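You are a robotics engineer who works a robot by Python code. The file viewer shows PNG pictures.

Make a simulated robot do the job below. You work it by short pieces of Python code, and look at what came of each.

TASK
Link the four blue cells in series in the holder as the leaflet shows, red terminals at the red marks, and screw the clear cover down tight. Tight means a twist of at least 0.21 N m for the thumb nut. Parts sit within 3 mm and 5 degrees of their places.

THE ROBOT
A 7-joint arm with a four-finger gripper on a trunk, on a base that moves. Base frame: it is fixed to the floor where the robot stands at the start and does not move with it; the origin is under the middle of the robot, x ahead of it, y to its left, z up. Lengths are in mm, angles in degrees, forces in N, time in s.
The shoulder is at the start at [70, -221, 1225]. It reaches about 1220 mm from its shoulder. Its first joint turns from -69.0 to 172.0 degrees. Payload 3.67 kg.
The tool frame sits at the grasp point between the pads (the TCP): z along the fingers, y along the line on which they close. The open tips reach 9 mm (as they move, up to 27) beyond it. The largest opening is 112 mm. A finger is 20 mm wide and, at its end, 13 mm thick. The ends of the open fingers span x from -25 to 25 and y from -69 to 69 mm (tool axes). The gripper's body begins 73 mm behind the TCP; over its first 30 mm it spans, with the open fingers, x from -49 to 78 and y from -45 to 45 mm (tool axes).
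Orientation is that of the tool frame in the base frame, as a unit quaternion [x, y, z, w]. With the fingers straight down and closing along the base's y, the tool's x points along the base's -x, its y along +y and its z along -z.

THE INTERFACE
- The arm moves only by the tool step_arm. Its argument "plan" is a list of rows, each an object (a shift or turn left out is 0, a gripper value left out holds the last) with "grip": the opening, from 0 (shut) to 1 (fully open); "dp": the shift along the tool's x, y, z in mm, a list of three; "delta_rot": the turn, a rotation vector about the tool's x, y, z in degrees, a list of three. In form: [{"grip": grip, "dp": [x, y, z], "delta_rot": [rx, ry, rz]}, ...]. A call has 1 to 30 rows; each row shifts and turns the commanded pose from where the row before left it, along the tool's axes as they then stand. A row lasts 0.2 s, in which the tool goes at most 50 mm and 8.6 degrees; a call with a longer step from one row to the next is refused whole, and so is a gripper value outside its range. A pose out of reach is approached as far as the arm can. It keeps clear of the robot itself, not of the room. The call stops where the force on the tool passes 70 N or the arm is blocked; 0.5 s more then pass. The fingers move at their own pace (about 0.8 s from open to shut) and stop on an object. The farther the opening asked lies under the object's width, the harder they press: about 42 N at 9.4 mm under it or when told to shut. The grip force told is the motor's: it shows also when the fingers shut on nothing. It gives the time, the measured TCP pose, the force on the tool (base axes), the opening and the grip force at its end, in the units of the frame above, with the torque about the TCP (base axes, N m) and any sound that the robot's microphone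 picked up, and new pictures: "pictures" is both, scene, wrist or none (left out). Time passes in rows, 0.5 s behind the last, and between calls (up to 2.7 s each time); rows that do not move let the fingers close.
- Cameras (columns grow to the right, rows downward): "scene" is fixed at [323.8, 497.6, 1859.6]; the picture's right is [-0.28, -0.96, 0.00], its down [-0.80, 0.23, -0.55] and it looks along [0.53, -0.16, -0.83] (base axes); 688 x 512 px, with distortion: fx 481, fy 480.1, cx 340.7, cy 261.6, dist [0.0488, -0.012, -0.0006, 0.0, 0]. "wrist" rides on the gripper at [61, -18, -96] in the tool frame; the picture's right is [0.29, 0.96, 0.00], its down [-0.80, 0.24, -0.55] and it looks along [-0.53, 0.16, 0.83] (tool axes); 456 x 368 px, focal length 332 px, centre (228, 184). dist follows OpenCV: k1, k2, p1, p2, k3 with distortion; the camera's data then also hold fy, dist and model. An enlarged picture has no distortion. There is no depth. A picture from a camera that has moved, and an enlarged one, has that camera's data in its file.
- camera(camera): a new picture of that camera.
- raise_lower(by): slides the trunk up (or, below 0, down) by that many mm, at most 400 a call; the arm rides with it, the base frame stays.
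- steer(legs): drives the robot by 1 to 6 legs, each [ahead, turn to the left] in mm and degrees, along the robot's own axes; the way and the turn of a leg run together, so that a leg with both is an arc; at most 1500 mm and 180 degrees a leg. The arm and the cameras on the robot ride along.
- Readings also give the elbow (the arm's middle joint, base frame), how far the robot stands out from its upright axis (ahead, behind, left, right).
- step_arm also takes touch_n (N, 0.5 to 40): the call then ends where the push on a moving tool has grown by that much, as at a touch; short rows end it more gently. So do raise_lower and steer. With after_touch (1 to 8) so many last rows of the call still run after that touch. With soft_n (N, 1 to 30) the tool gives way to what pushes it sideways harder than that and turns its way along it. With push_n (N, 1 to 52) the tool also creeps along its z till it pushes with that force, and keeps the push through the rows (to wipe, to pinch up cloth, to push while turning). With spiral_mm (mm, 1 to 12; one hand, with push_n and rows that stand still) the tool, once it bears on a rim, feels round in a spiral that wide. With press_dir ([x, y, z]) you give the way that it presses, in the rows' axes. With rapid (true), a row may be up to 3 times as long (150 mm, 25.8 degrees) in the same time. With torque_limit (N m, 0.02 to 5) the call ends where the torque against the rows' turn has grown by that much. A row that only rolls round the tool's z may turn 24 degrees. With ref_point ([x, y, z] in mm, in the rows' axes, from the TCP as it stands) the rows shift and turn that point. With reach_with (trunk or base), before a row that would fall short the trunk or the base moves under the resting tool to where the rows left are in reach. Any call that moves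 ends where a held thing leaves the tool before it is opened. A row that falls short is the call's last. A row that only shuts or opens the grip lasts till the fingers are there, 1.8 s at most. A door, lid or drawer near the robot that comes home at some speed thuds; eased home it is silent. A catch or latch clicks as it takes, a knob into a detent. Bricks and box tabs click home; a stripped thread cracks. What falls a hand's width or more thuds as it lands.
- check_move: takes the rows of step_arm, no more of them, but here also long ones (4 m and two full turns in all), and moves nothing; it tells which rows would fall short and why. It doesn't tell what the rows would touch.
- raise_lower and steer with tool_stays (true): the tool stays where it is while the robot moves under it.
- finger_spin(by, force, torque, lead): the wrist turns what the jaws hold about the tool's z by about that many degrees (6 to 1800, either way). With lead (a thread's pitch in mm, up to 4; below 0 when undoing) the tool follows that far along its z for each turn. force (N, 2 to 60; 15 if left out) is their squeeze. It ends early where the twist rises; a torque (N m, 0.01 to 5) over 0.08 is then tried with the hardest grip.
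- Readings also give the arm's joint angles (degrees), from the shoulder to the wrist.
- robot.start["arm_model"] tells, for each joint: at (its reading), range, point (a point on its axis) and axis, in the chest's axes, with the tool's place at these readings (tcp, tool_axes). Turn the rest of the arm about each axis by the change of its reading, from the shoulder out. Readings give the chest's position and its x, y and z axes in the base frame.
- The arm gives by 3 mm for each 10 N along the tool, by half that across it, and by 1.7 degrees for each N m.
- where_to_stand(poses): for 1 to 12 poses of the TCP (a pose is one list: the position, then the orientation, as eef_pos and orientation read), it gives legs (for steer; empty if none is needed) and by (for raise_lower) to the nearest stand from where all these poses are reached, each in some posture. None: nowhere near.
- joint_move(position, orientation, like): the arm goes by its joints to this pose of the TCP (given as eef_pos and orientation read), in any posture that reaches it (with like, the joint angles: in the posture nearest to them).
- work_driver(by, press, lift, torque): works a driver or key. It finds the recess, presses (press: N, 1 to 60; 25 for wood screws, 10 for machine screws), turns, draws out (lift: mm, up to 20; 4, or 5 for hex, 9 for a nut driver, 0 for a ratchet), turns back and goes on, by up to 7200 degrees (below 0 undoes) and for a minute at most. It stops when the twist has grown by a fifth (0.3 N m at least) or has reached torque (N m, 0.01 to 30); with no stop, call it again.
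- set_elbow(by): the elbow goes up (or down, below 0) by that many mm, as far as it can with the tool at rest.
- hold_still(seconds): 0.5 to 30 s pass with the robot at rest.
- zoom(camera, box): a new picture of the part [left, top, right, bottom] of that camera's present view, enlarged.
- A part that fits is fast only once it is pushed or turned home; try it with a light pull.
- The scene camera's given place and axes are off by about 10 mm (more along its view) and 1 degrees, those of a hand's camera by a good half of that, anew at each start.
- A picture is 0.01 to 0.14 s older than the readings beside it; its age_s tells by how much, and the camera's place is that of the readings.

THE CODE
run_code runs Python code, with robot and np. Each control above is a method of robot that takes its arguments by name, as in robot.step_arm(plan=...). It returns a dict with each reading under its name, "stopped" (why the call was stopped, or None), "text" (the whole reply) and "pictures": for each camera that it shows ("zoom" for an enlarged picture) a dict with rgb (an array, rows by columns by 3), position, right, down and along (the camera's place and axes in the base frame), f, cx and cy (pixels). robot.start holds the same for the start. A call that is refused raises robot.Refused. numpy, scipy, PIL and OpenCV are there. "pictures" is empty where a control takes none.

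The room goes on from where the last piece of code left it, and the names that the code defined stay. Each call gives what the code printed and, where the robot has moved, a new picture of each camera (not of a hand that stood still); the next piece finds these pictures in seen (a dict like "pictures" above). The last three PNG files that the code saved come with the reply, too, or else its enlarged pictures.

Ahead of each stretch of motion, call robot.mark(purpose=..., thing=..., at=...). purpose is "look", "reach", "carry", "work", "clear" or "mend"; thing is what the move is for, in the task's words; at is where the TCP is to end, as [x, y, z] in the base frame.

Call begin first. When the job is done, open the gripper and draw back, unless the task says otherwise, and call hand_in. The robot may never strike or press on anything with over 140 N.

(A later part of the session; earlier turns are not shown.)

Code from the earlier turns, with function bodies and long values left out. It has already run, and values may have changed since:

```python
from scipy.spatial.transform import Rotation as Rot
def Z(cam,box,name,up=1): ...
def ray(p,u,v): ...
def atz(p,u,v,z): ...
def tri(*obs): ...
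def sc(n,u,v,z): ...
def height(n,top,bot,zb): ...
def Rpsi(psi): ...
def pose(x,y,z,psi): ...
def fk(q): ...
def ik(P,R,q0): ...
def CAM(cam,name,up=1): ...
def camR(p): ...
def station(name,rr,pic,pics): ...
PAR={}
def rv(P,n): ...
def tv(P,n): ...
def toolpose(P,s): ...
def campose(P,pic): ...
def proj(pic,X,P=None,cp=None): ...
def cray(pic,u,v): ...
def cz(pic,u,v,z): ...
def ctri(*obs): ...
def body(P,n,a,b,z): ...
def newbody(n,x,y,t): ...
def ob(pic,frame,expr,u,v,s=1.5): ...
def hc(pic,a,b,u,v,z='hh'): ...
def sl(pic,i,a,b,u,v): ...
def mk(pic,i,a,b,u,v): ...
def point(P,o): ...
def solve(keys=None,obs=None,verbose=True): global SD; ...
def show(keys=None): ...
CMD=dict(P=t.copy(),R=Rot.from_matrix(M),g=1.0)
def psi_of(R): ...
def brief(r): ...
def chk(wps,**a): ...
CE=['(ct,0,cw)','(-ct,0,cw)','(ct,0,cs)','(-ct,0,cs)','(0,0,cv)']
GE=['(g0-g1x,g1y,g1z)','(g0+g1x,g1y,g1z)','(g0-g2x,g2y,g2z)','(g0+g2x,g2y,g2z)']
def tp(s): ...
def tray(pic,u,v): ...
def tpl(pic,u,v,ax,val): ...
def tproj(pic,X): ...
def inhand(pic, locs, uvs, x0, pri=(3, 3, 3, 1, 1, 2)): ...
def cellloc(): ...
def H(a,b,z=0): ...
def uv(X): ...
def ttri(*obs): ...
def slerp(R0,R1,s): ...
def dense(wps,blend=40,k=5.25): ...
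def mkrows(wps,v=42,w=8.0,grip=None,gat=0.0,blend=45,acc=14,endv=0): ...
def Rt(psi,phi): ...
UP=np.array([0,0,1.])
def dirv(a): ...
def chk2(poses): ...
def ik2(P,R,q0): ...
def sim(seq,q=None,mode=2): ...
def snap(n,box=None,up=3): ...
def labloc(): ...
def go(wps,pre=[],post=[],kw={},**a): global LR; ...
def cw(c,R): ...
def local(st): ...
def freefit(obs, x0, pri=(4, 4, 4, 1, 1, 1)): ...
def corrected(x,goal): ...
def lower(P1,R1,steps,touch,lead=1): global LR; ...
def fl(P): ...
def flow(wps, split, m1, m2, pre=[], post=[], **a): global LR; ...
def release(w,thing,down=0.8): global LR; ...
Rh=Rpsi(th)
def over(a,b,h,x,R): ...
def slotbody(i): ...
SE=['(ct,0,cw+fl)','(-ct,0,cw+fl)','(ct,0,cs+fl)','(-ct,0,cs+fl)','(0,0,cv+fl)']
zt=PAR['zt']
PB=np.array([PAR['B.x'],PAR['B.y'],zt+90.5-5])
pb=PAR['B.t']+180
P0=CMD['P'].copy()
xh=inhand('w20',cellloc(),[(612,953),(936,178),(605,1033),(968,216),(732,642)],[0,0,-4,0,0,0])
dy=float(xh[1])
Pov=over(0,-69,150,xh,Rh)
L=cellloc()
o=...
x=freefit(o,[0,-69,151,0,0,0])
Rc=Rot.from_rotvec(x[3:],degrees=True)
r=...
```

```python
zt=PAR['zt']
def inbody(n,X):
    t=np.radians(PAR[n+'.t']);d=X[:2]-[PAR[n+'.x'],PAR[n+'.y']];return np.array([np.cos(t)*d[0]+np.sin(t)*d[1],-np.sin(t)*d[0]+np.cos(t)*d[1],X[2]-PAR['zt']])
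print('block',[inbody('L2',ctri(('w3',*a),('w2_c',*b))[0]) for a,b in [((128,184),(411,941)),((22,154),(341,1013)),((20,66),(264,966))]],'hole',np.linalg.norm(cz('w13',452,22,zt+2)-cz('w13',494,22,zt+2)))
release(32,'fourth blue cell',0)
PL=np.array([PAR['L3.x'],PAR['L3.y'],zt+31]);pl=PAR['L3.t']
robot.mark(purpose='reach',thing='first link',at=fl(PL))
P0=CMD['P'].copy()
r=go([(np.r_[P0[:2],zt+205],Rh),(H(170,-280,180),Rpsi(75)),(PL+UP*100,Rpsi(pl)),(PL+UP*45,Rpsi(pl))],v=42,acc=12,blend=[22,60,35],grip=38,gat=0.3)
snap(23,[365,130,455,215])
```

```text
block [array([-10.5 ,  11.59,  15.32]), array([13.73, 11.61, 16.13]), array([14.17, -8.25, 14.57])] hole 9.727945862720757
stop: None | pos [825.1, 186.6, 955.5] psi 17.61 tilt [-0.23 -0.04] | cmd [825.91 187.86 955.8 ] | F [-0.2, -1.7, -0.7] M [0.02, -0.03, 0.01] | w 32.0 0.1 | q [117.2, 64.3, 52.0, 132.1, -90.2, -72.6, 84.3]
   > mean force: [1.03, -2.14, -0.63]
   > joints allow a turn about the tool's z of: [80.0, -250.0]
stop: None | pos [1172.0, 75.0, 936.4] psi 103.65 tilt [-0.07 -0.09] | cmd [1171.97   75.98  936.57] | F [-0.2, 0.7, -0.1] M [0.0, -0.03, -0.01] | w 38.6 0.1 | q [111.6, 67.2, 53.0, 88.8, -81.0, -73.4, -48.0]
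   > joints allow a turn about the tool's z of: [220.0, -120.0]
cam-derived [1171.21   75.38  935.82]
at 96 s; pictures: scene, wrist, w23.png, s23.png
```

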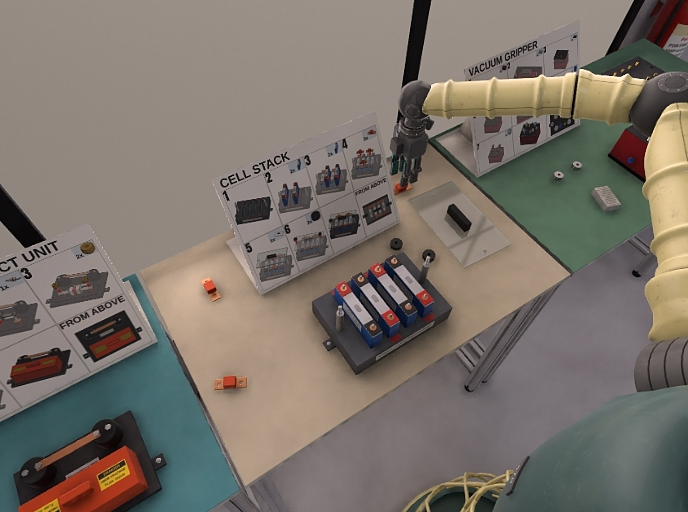

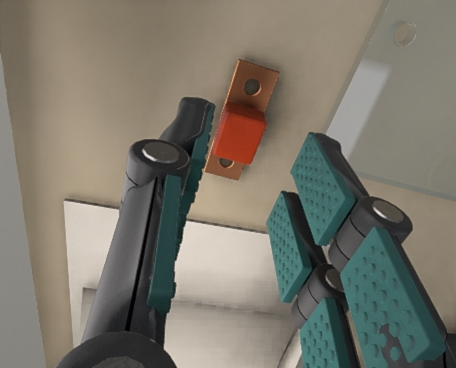

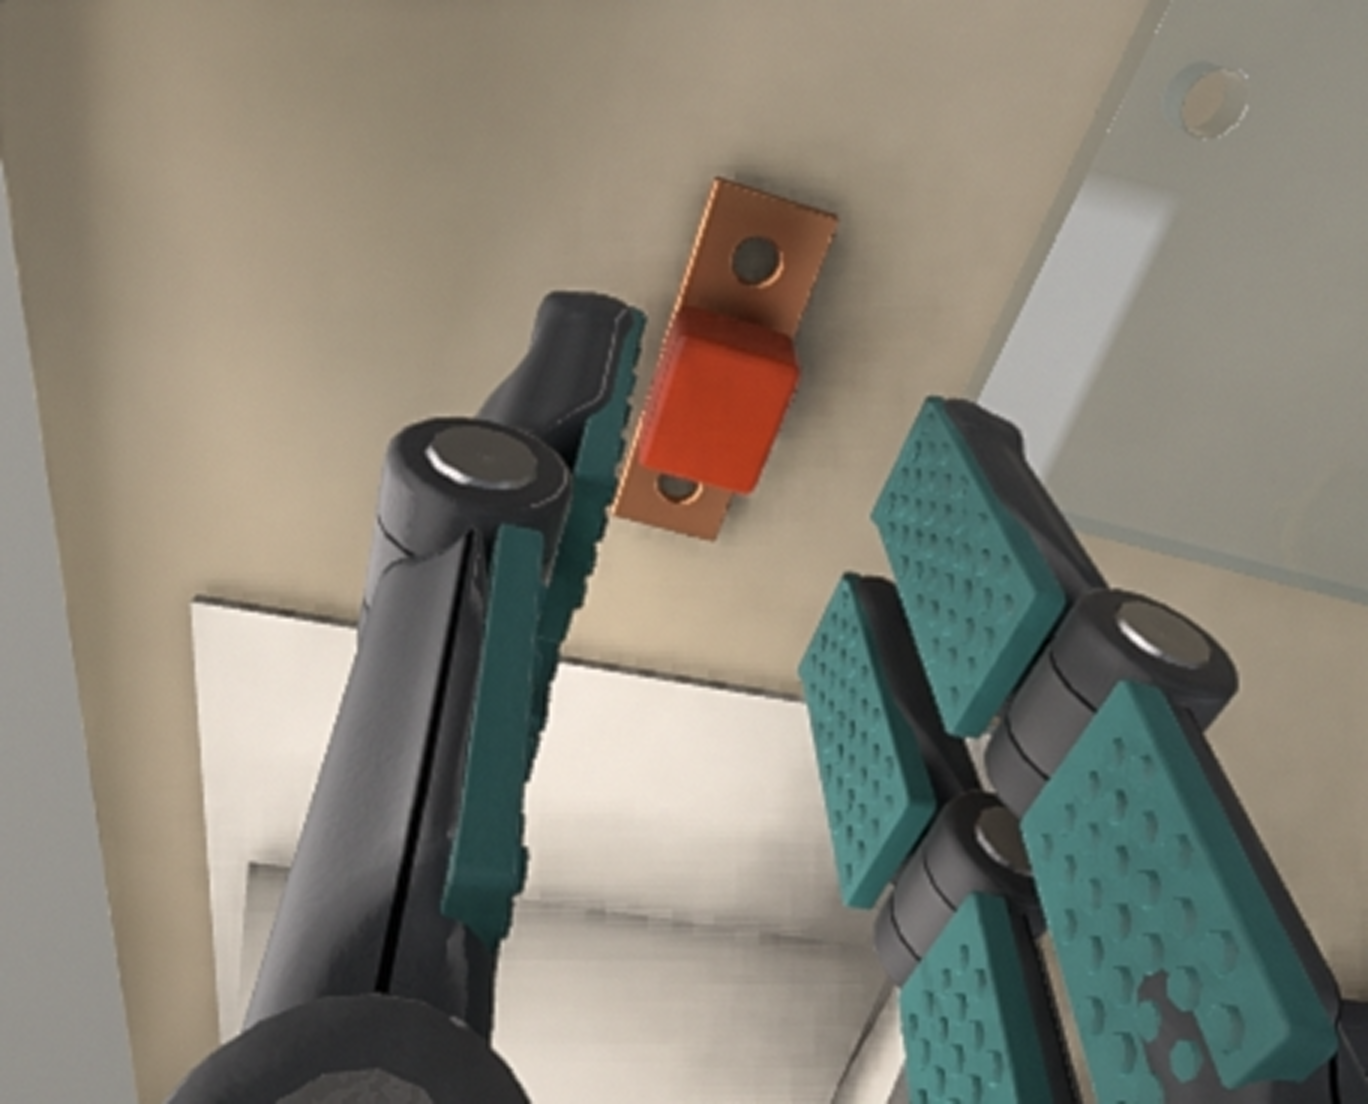

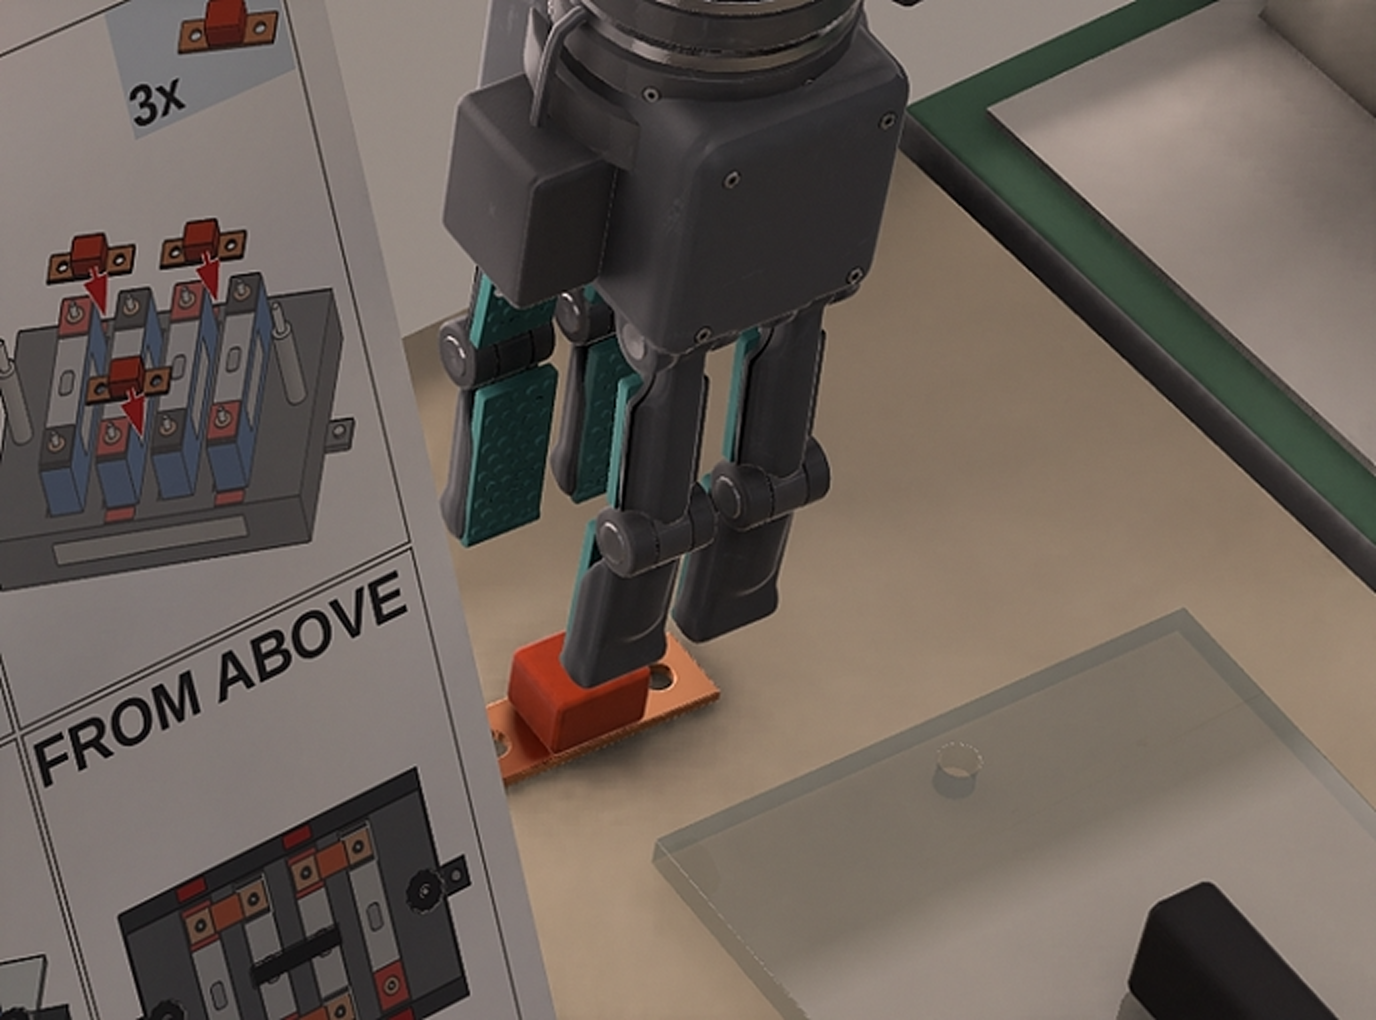

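```python
LE=['(-pit/2,0,lt)','(pit/2,0,lt)','(-la,-lb,lt)','(-la,lb,lt)','(la,lb,lt)','(la,-lb,lt)']
for e,q in zip(LE,[(758,263),(680,485),(717,179),(839,217),(714,541),(615,514)]): ob('w23','L3',e,*q)
ob('w23','K','(pb,0,kt)',1215,101)
for e,q in zip(GE,[(731,180),(888,120),(703,335),(854,275)]): ob('s23','T',e,*q)
solve();t,M=tp('t23');show(['zt','L3.x','L3.y','L3.t','K.x','K.y','K.t','lt'])
print([inbody('L3',cz('w23',*q,zt+h)) for h in (18,20) for q in [(750,493),(641,463)]])
zt=PAR['zt'];off=CMD['P']-t
PL=np.array([PAR['L3.x'],PAR['L3.y'],zt+31])+off*0.7;pl=PAR['L3.t']+0.2
r=go([(PL,Rpsi(pl))],v=20,acc=8,post=[dict(grip=12.5/112),{},{}])
snap(24,[365,130,455,215])
```

```text
rms 0.59
  out s9 U (cs-45.3,0,74+ct) [1.4 6.7]
t23 [1172.     74.99  936.77] psi 103.64 tilt [-0.1 -0. ] cmd [1171.97   75.98  936.57] 104.01
zt=860.55±0.65; L3.x=1172.17±0.42; L3.y=76.21±0.40; L3.t=103.52±0.23; K.x=1020.93±0.41; K.y=-32.32±0.39; K.t=14.63±0.08; lt=2.05±0.38
[array([12.52,  9.91, 18.02]), array([ 12.35, -10.39,  18.02]), array([11.46,  9.43, 20.02]), array([ 11.29, -10.61,  20.02])]
stop: None | pos [1172.0, 76.4, 891.0] psi 103.56 tilt [ 0.09 -0.07] | cmd [1172.15   76.9   891.41] | F [0.2, 1.0, -0.1] M [0.01, 0.02, 0.0] | w 21.8 37.7 | q [108.7, 66.0, 51.1, 87.8, -81.1, -68.8, -47.9]
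   > mean force: [-0.31, 0.04, 0.1]
   > joints allow a turn about the tool's z of: [220.0, -120.0]
cam-derived [1170.7    76.92  892.3 ]
at 98 s; pictures: scene, wrist, w24.png, s24.png
```

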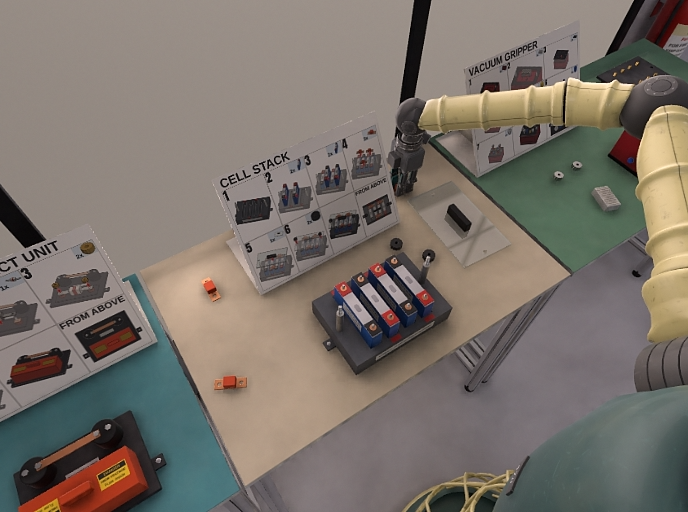

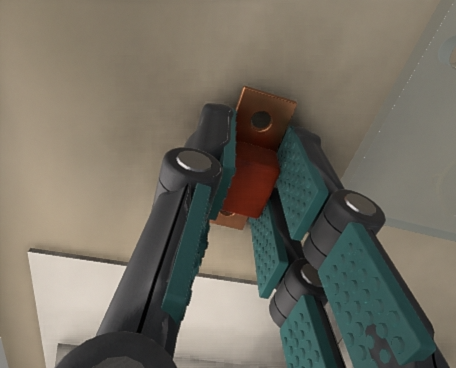

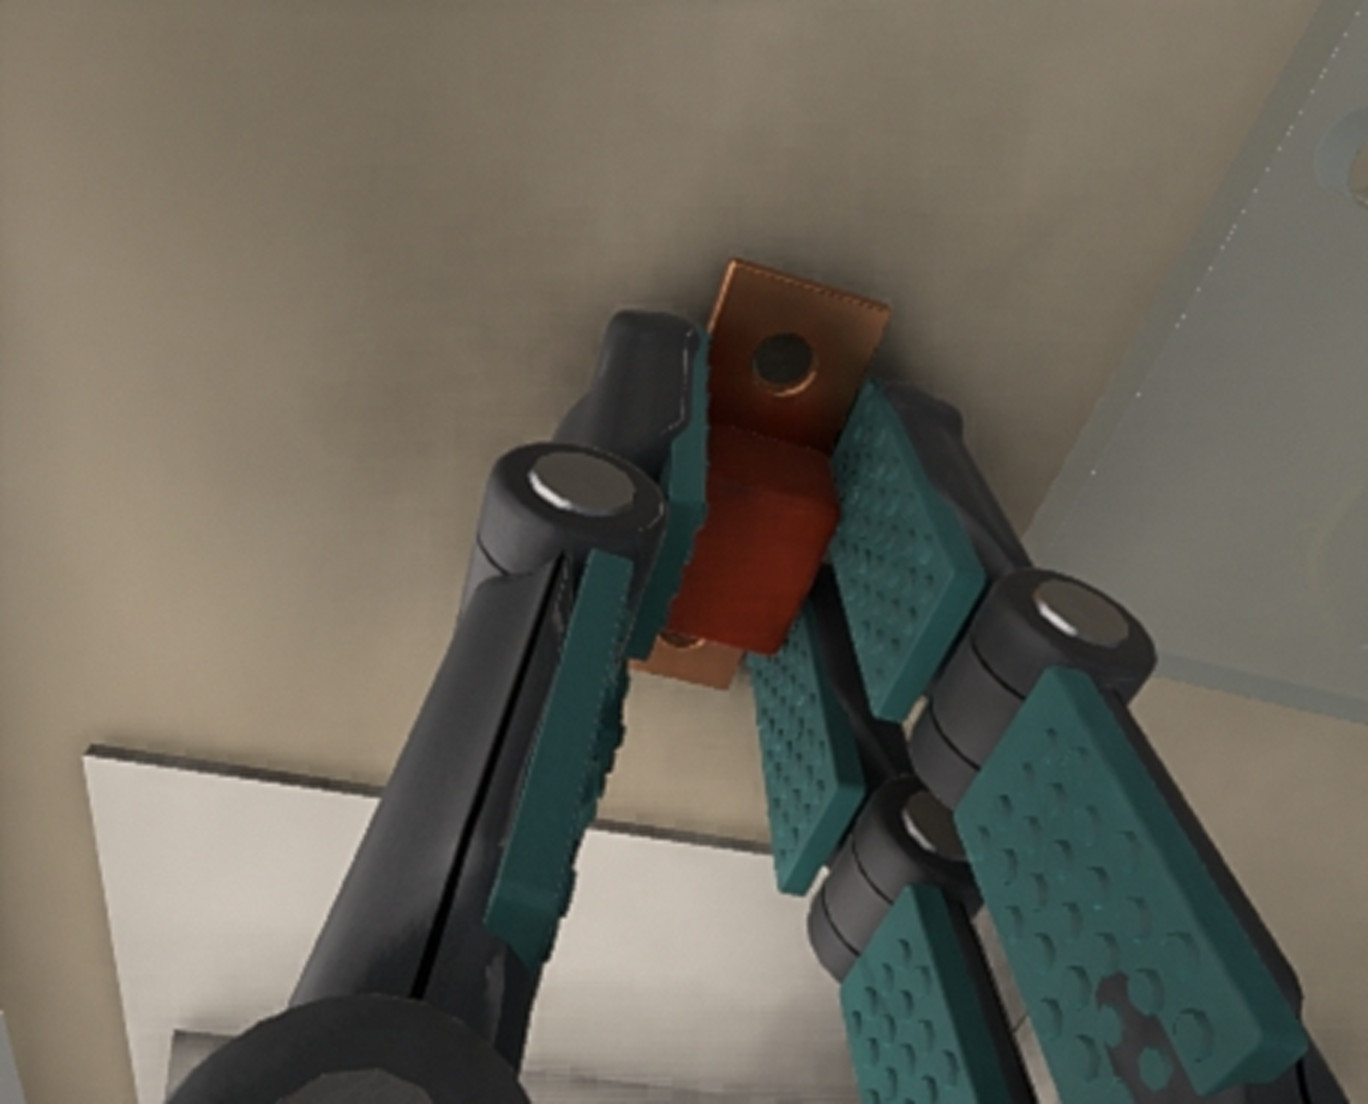

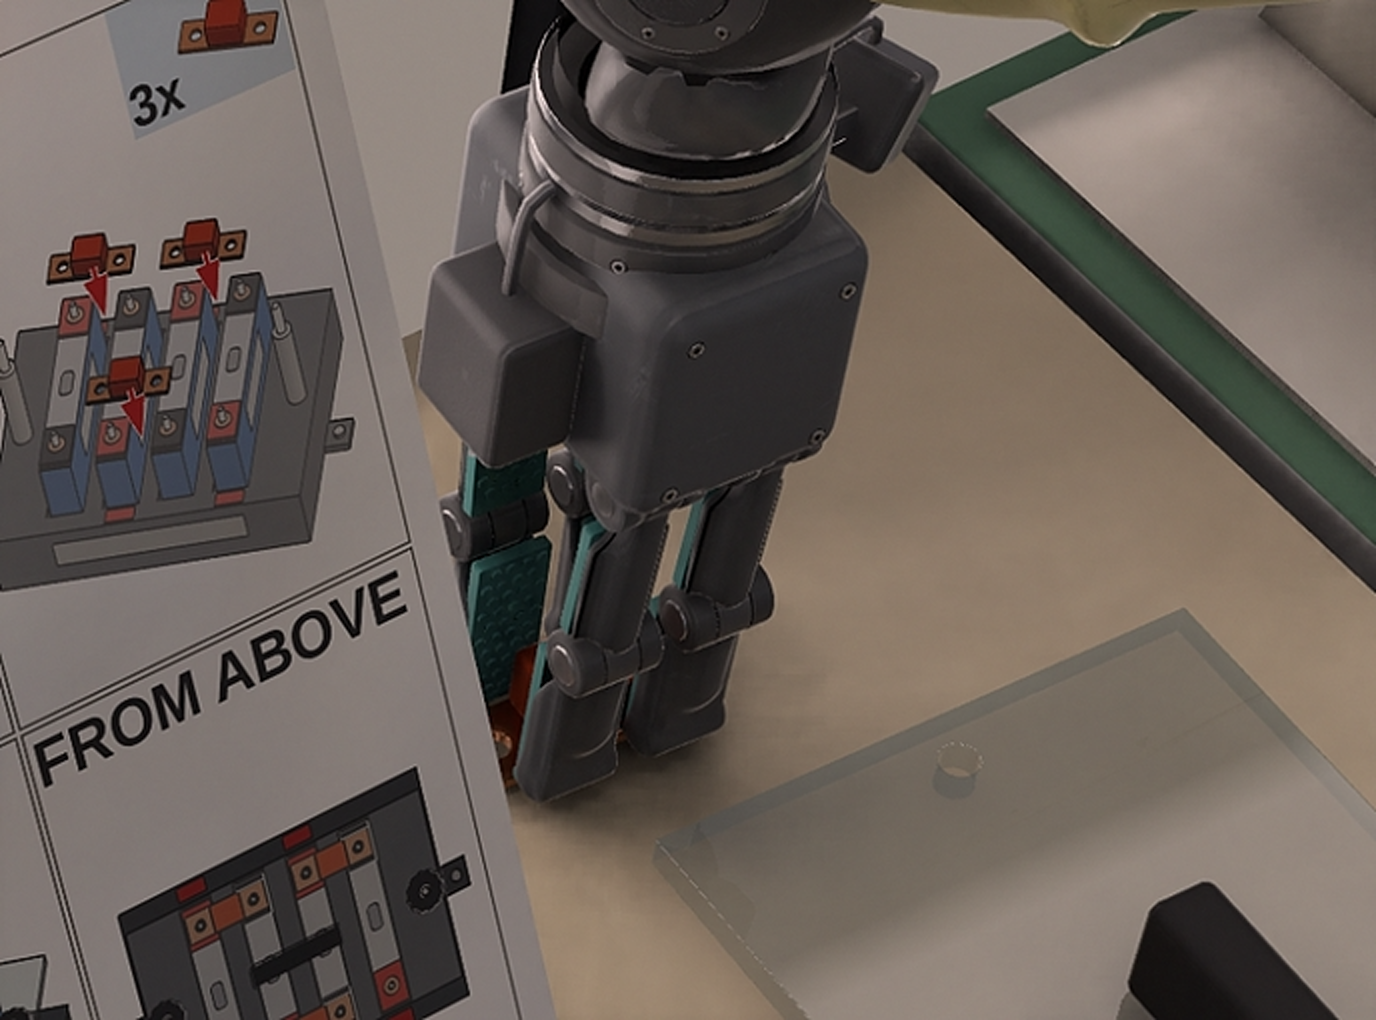

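```python
def linkloc(): 
    P=PAR;return [(-23,0,0),(23,0,0),(-P['la'],-P['lb'],0),(-P['la'],P['lb'],0),(P['la'],P['lb'],0),(P['la'],-P['lb'],0)]
LL=linkloc()
xh=inhand('w24',[LL[i] for i in (0,2,3,4)],[(785,365),(732,261),(891,311),(728,690)],[0,0,29,0,0,0],pri=(2,1,1,0.5,0.3,1))
th=PAR['H.t'];Rl=Rpsi(th+90);Pov=over(56.3,-46,124,xh,Rl)
robot.mark(purpose='carry',thing='first link',at=fl(Pov-UP*18))
r=go([(H(288,-283,110),Rpsi(pl)),(H(140,-270,165),Rl),(Pov+UP*25,Rl),(Pov,Rl)],v=36,acc=10,blend=[45,60,25])
snap(25,[330,225,430,325]);Z('wrist',[170,60,330,250],'w25a',3)
```

```text
inhand [-0.62  0.12 28.37 -0.07 -0.01  0.06] res [-0.6 -1.3  0.4  1.1  0.2  0.  -0.   0. ]
stop: None | pos [874.4, 224.5, 1014.9] psi 107.73 tilt [-0.07 -0.09] | cmd [ 873.49  226.5  1012.92] | F [0.1, 0.4, -1.1] M [0.0, 0.02, -0.01] | w 21.8 36.7 | q [119.1, 61.0, 56.6, 124.3, -82.6, -76.3, -11.2]
   > joints allow a turn about the tool's z of: [180.0, -160.0]
cam-derived [ 873.65  226.02 1014.4 ]
at 102 s; pictures: scene, wrist, w25.png, s25.png, w25a.png
```

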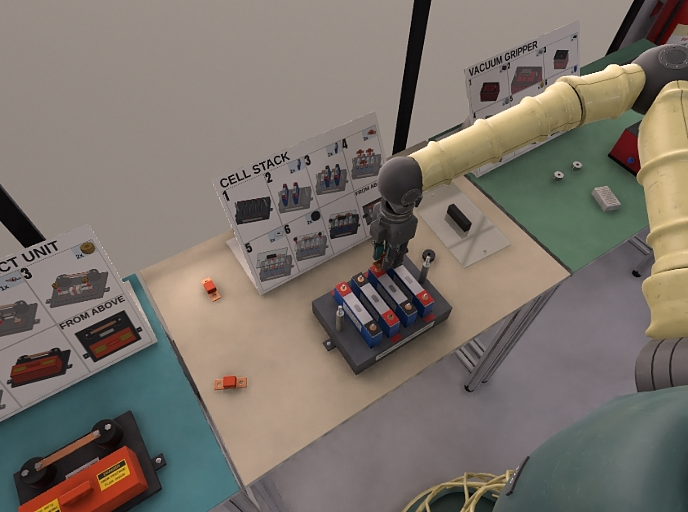

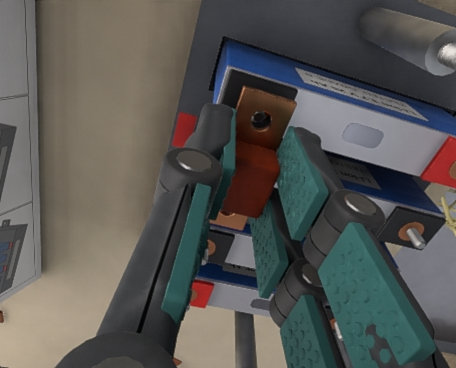

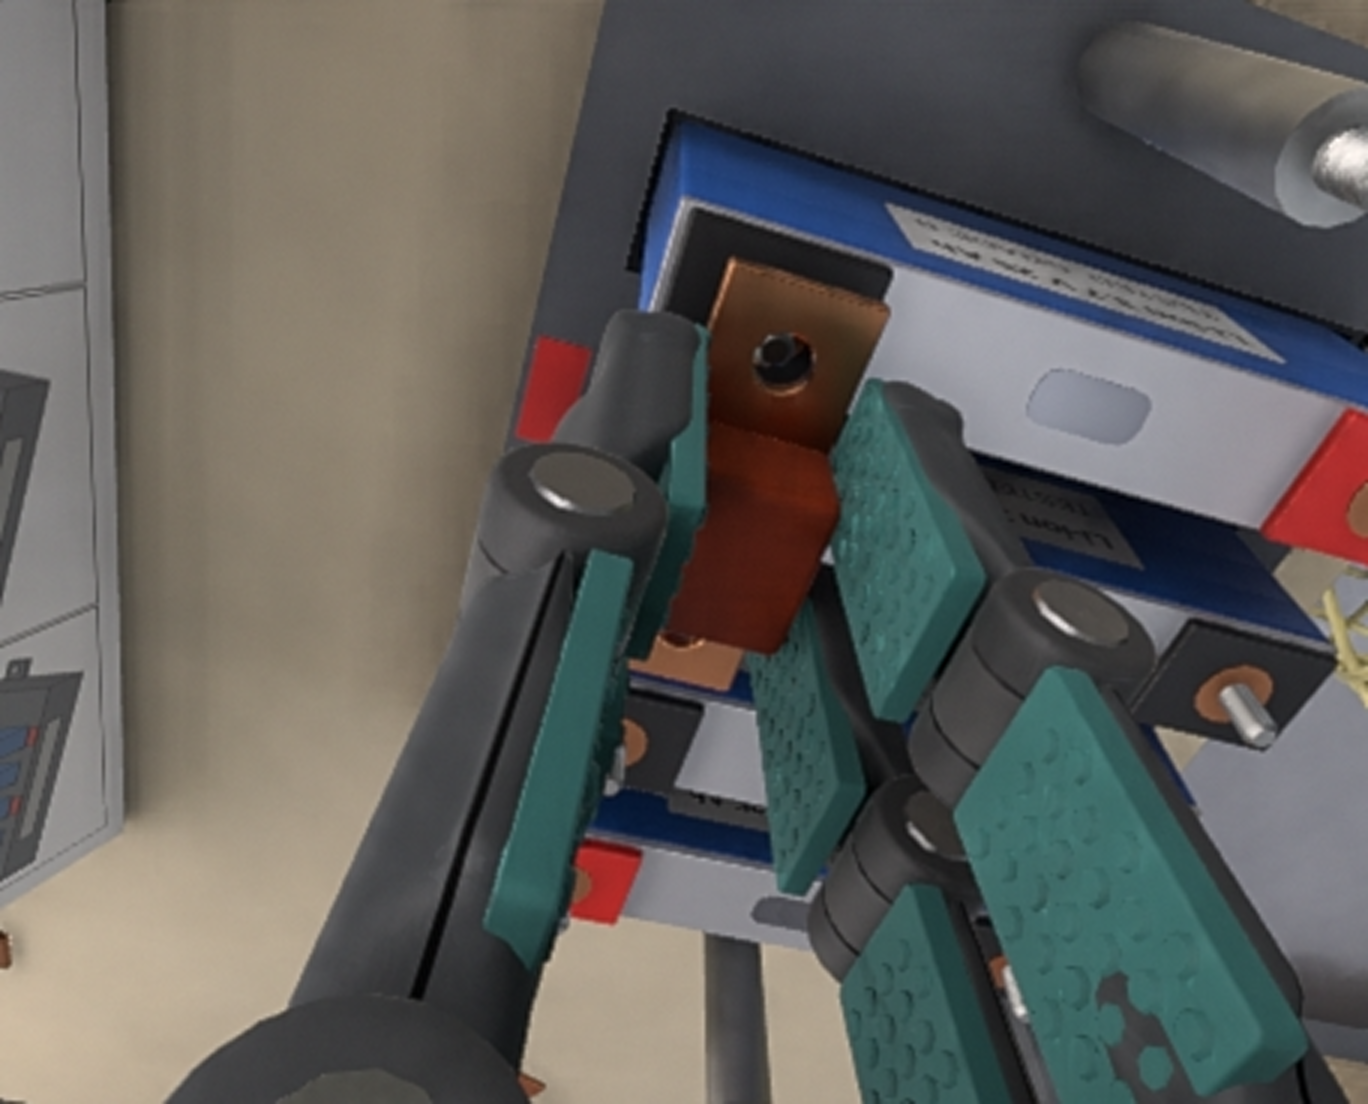

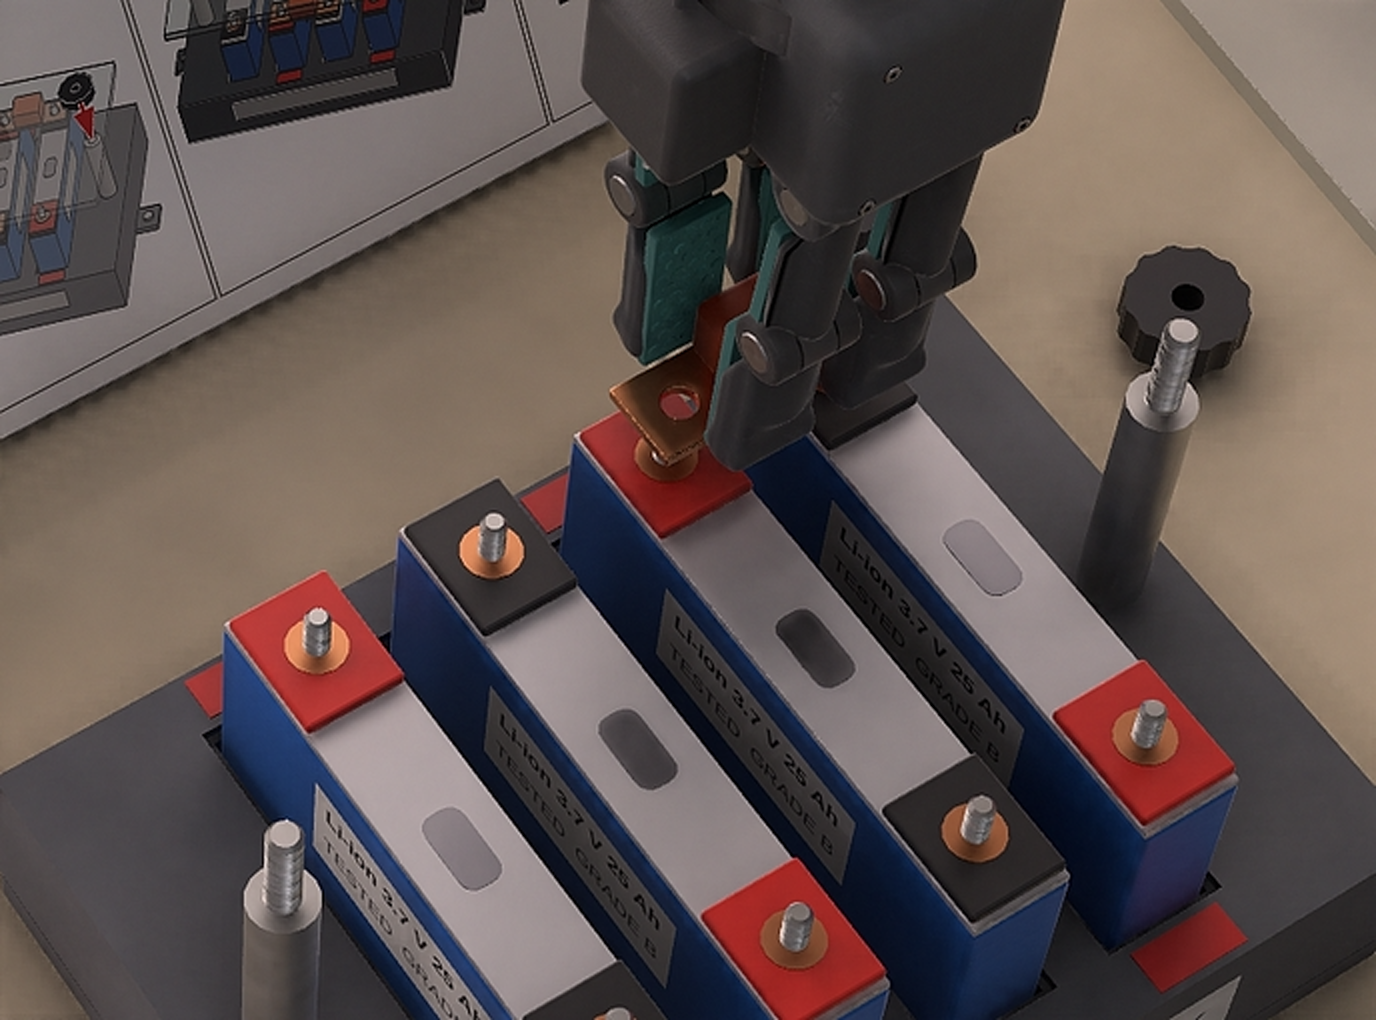

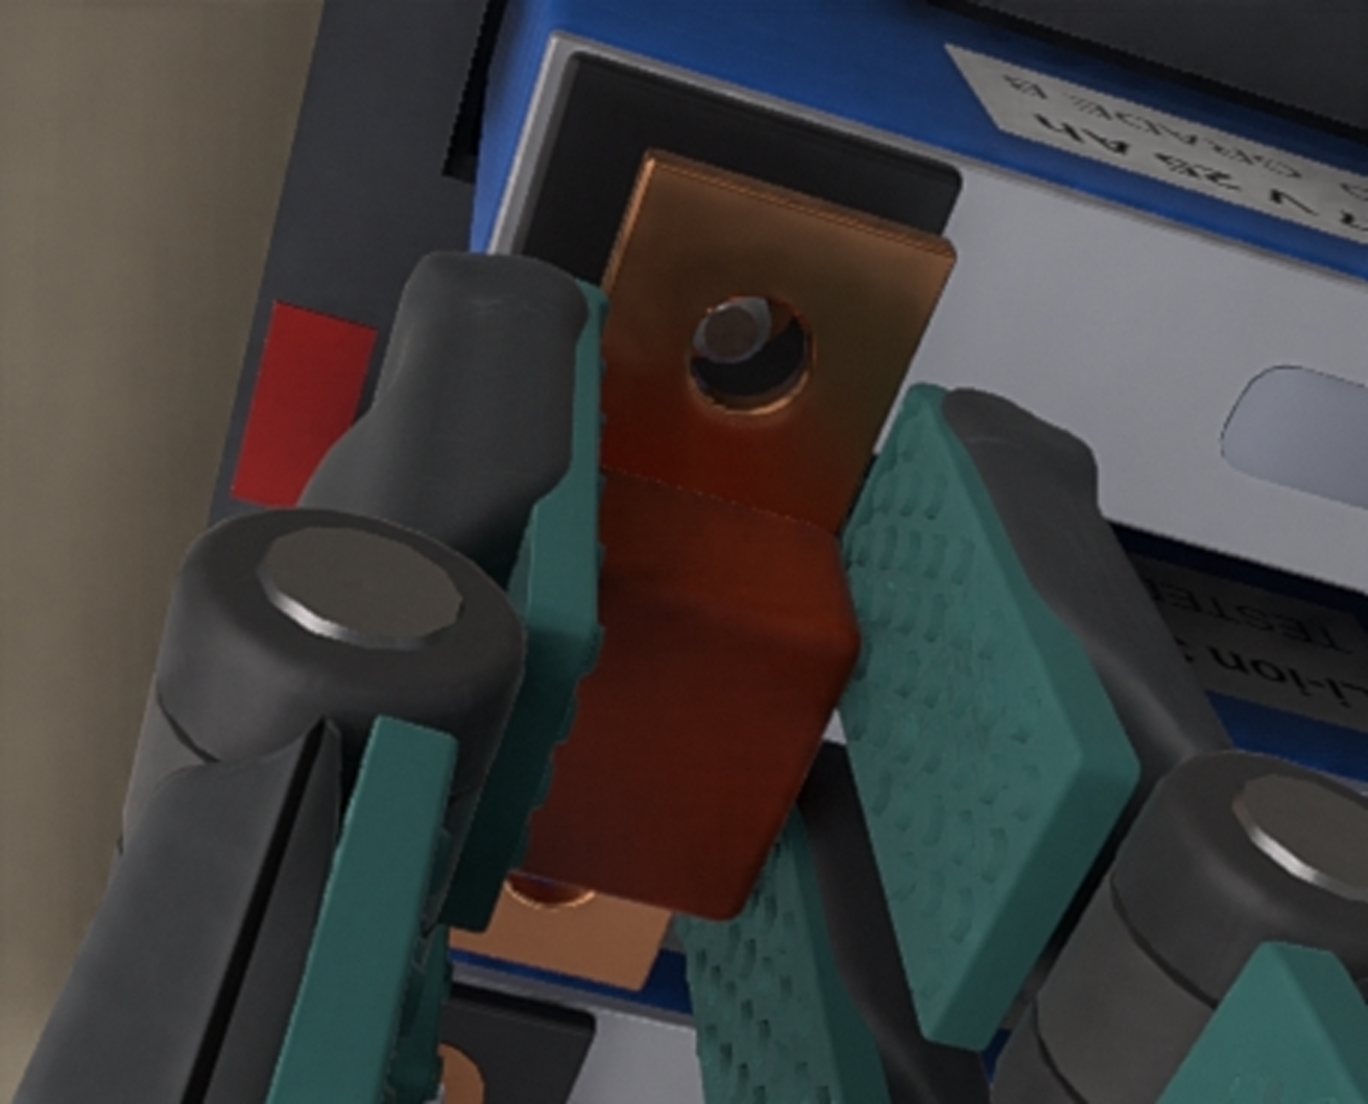

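```python
slotbody(4)
ob('s25','S4',SE[1],1145,735);ob('s25','S4',SE[3],1154,709);ob('s25','S4',SE[4],983,557);ob('w25','S4',SE[4],1089,407);ob('w25a','S4',SE[2],729,334,s=3)
ob('w25','S3',SE[1],1234,695);sl('w25',4,1,-1,670,108);sl('w25',4,1,1,625,268);mk('w25',3,1,-1,537,337);mk('w25',3,0,-1,591,349);mk('w25',3,1,1,515,437)
for e,q in zip([GE[0],GE[2],GE[3]],[(893,74),(868,207),(1023,124)]): ob('s25','T',e,*q)
solve();tp('t25')
def stud(i,s): return uv(body(PAR,f'S{i}',s*PAR['ct'],0,0))
print([stud(i,1) for i in (1,2,3,4)],[stud(i,-1) for i in (1,2,3,4)])
r90=lambda l:(-l[1],l[0],l[2])
LL=linkloc()
o=[('w25',r90(LL[i]),q,1.5) for i,q in zip((0,2,3,4),[(785,364),(732,261),(891,311),(728,690)])]+[('s25',r90(LL[1]),(681,403),1.5),('s25',r90(LL[5]),(609,390),2),('s25',r90(LL[4]),(664,457),2)]
x=freefit(o,[56,-46,125,0,0,0],pri=(3,3,2,0.4,0.4,0.7))
def linkgoal(i,j,s):
    a,b=stud(i,s),stud(j,s);return (a+b)/2,np.degrees(np.arctan2(-(a-b)[0],(a-b)[1]))
g,gy=linkgoal(3,4,1);print(g,gy)
if np.abs(x[:2]-g).max()<2.5:
    x[3:5]*=0.5;x[5]-=gy
    P1,R1_=corrected(x,[*g,122])
    r=lower(P1,R1_,[2.5,2.5,3,3,2,2,1.5,1.5,1.5],4)
    snap(26,[330,225,430,325],up=2)
```

```text
rms 0.6
  out s9 U (cs-45.3,0,74+ct) [1.4 6.7]
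t25 [ 873.33  224.98 1013.87] psi 107.60 tilt [-0.17  0.03] cmd [ 873.49  226.5  1012.92] 107.85
[array([56.65, 68.58]), array([56.42, 23.02]), array([ 56.36, -23.03]), array([ 55.41, -68.23])] [array([-55.33,  68.6 ]), array([-55.57,  23.64]), array([-55.63, -22.61]), array([-56.58, -68.46])]
pose a,b,h,ra,rb,rz [ 55.61 -47.53 125.15  -0.     0.08  -0.39] sd [0.11 0.13 0.28 0.33 0.39 0.19] 
 res [-0.7 -0.7  0.3  0.8  0.3 -0.1 -0.4  0.3 -1.1 -0.4  0.6 -0.5  1.7  1.3]
[ 55.88 -45.63] -1.2085742754398405
stop: stopped in row 9: the force on the tool changed by as much as was asked; the commanded pose now lies on the row's line, as far along as the tool got | pos [873.0, 227.4, 996.2] psi 107.25 tilt [ 0.02 -0.16] | cmd [873.16 228.38 996.2 ] | F [0.1, -1.2, -1.5] M [-0.05, -0.01, -0.01] | w 21.8 37.0 | q [118.1, 60.3, 55.5, 124.3, -84.0, -74.6, -10.1]
   > joints allow a turn about the tool's z of: [180.0, -160.0]
   > stopped in row 9: the force on the tool changed by as much as was asked; the commanded pose now lies on the row's line, as far along as the tool got
cam-derived [872.12 227.89 997.05]
at 104 s; pictures: scene, wrist, w26.png, s26.png
```

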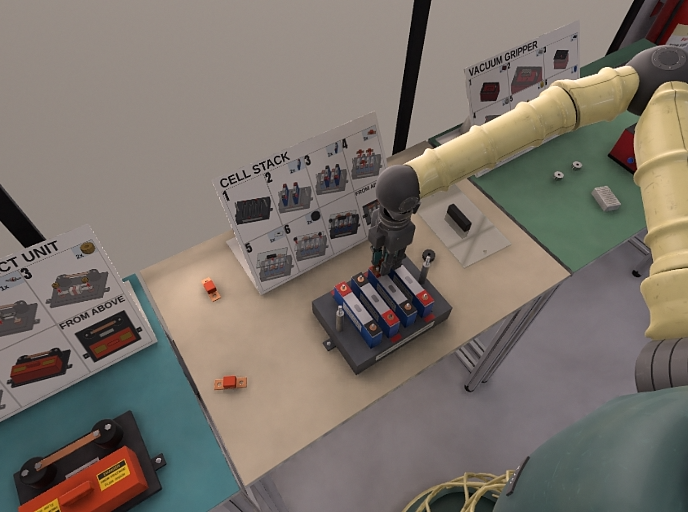

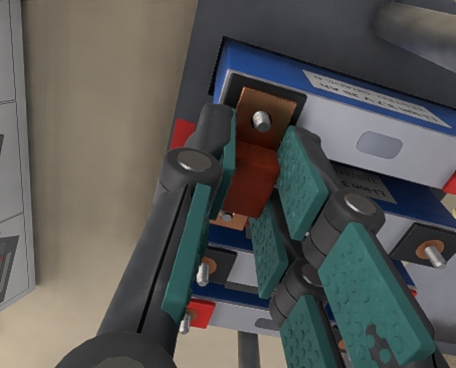

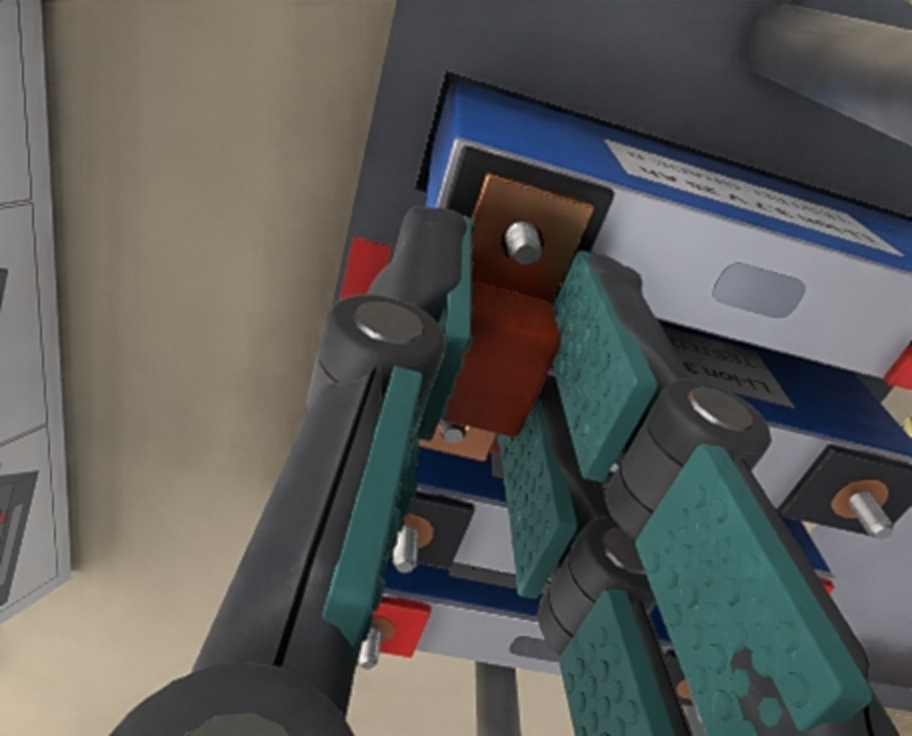

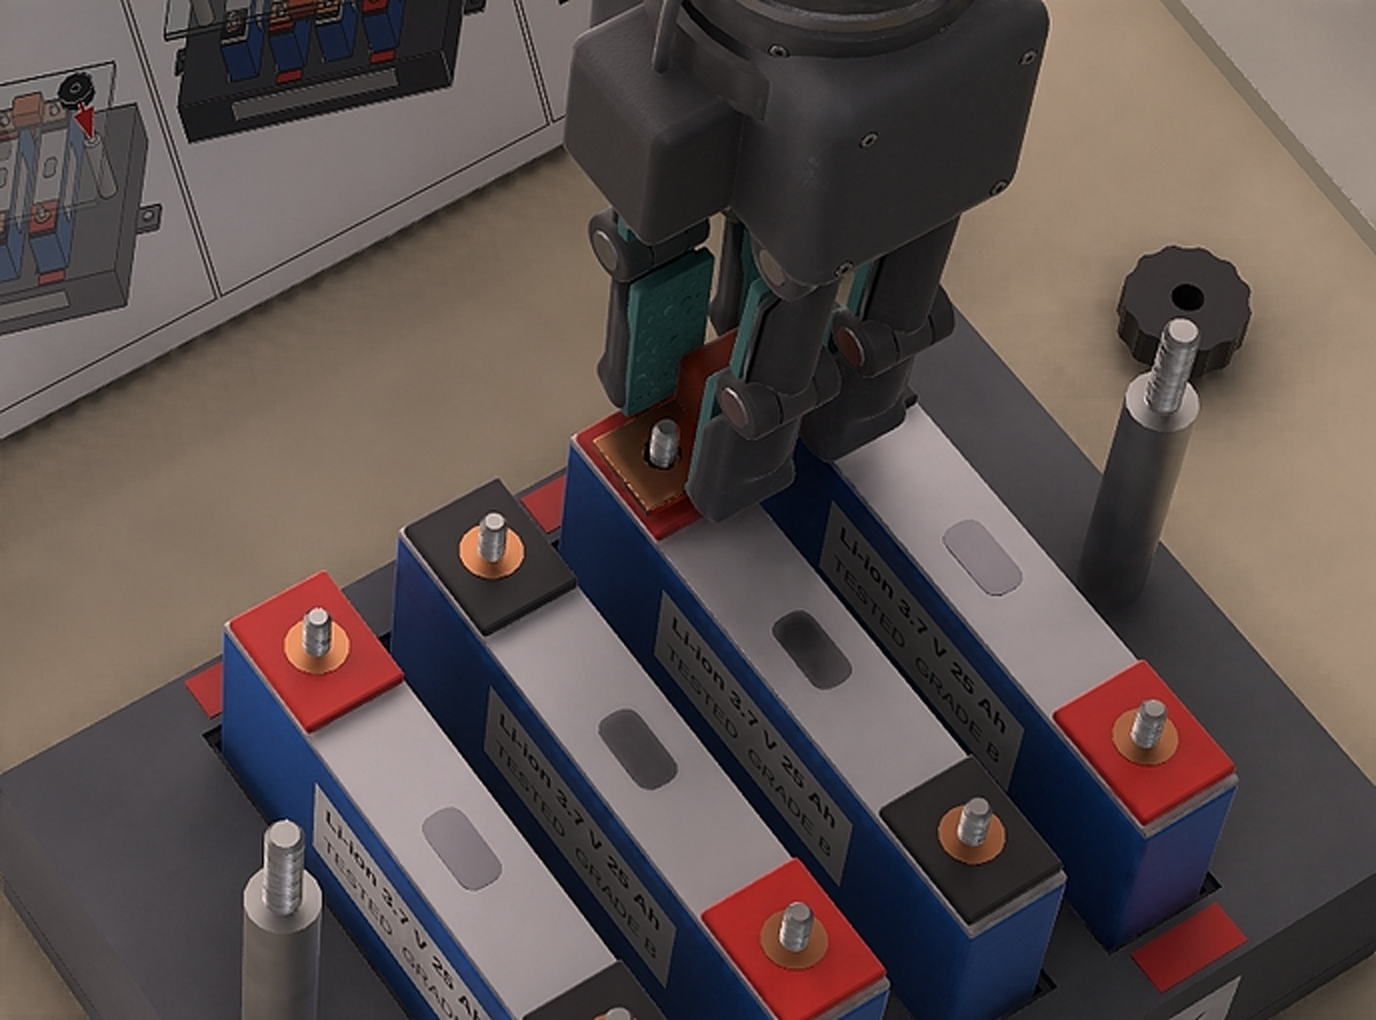

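```python
release(36,'first link',0.6)
zt=PAR['zt'];PL=np.array([PAR['L2.x'],PAR['L2.y'],zt+31]);pl=PAR['L2.t']
robot.mark(purpose='reach',thing='second link',at=fl(PL))
P0=CMD['P'].copy()
r=go([(np.r_[P0[:2],zt+192],Rl),(H(140,290,180),Rpsi(45)),(PL+UP*100,Rpsi(pl)),(PL+UP*40,Rpsi(pl))],v=42,acc=12,blend=[30,70,35])
snap(27);Z('scene',[330,235,430,335],'s27',2)
```

```text
stop: None | pos [871.0, 228.5, 994.5] psi 106.83 tilt [-0.  0.] | cmd [873.16 228.38 995.6 ] | F [0.5, 0.3, 0.2] M [-0.01, -0.02, -0.01] | w 36.1 0.0 | q [118.0, 60.3, 55.4, 124.2, -83.9, -74.5, -9.7]
   > joints allow a turn about the tool's z of: [180.0, -160.0]
stop: None | pos [975.1, 629.0, 931.1] psi 17.36 tilt [-0.02  0.11] | cmd [975.92 628.35 931.57] | F [-0.4, 0.0, -0.5] M [0.0, -0.01, 0.0] | w 36.1 0.1 | q [101.7, 13.7, 57.2, 64.9, -65.4, -69.0, 63.9]
   > joints allow a turn about the tool's z of: [150.0, -240.0]
cam-derived [974.6  628.6  930.92]
at 110 s; pictures: scene, wrist, w27.png, s27.png
```

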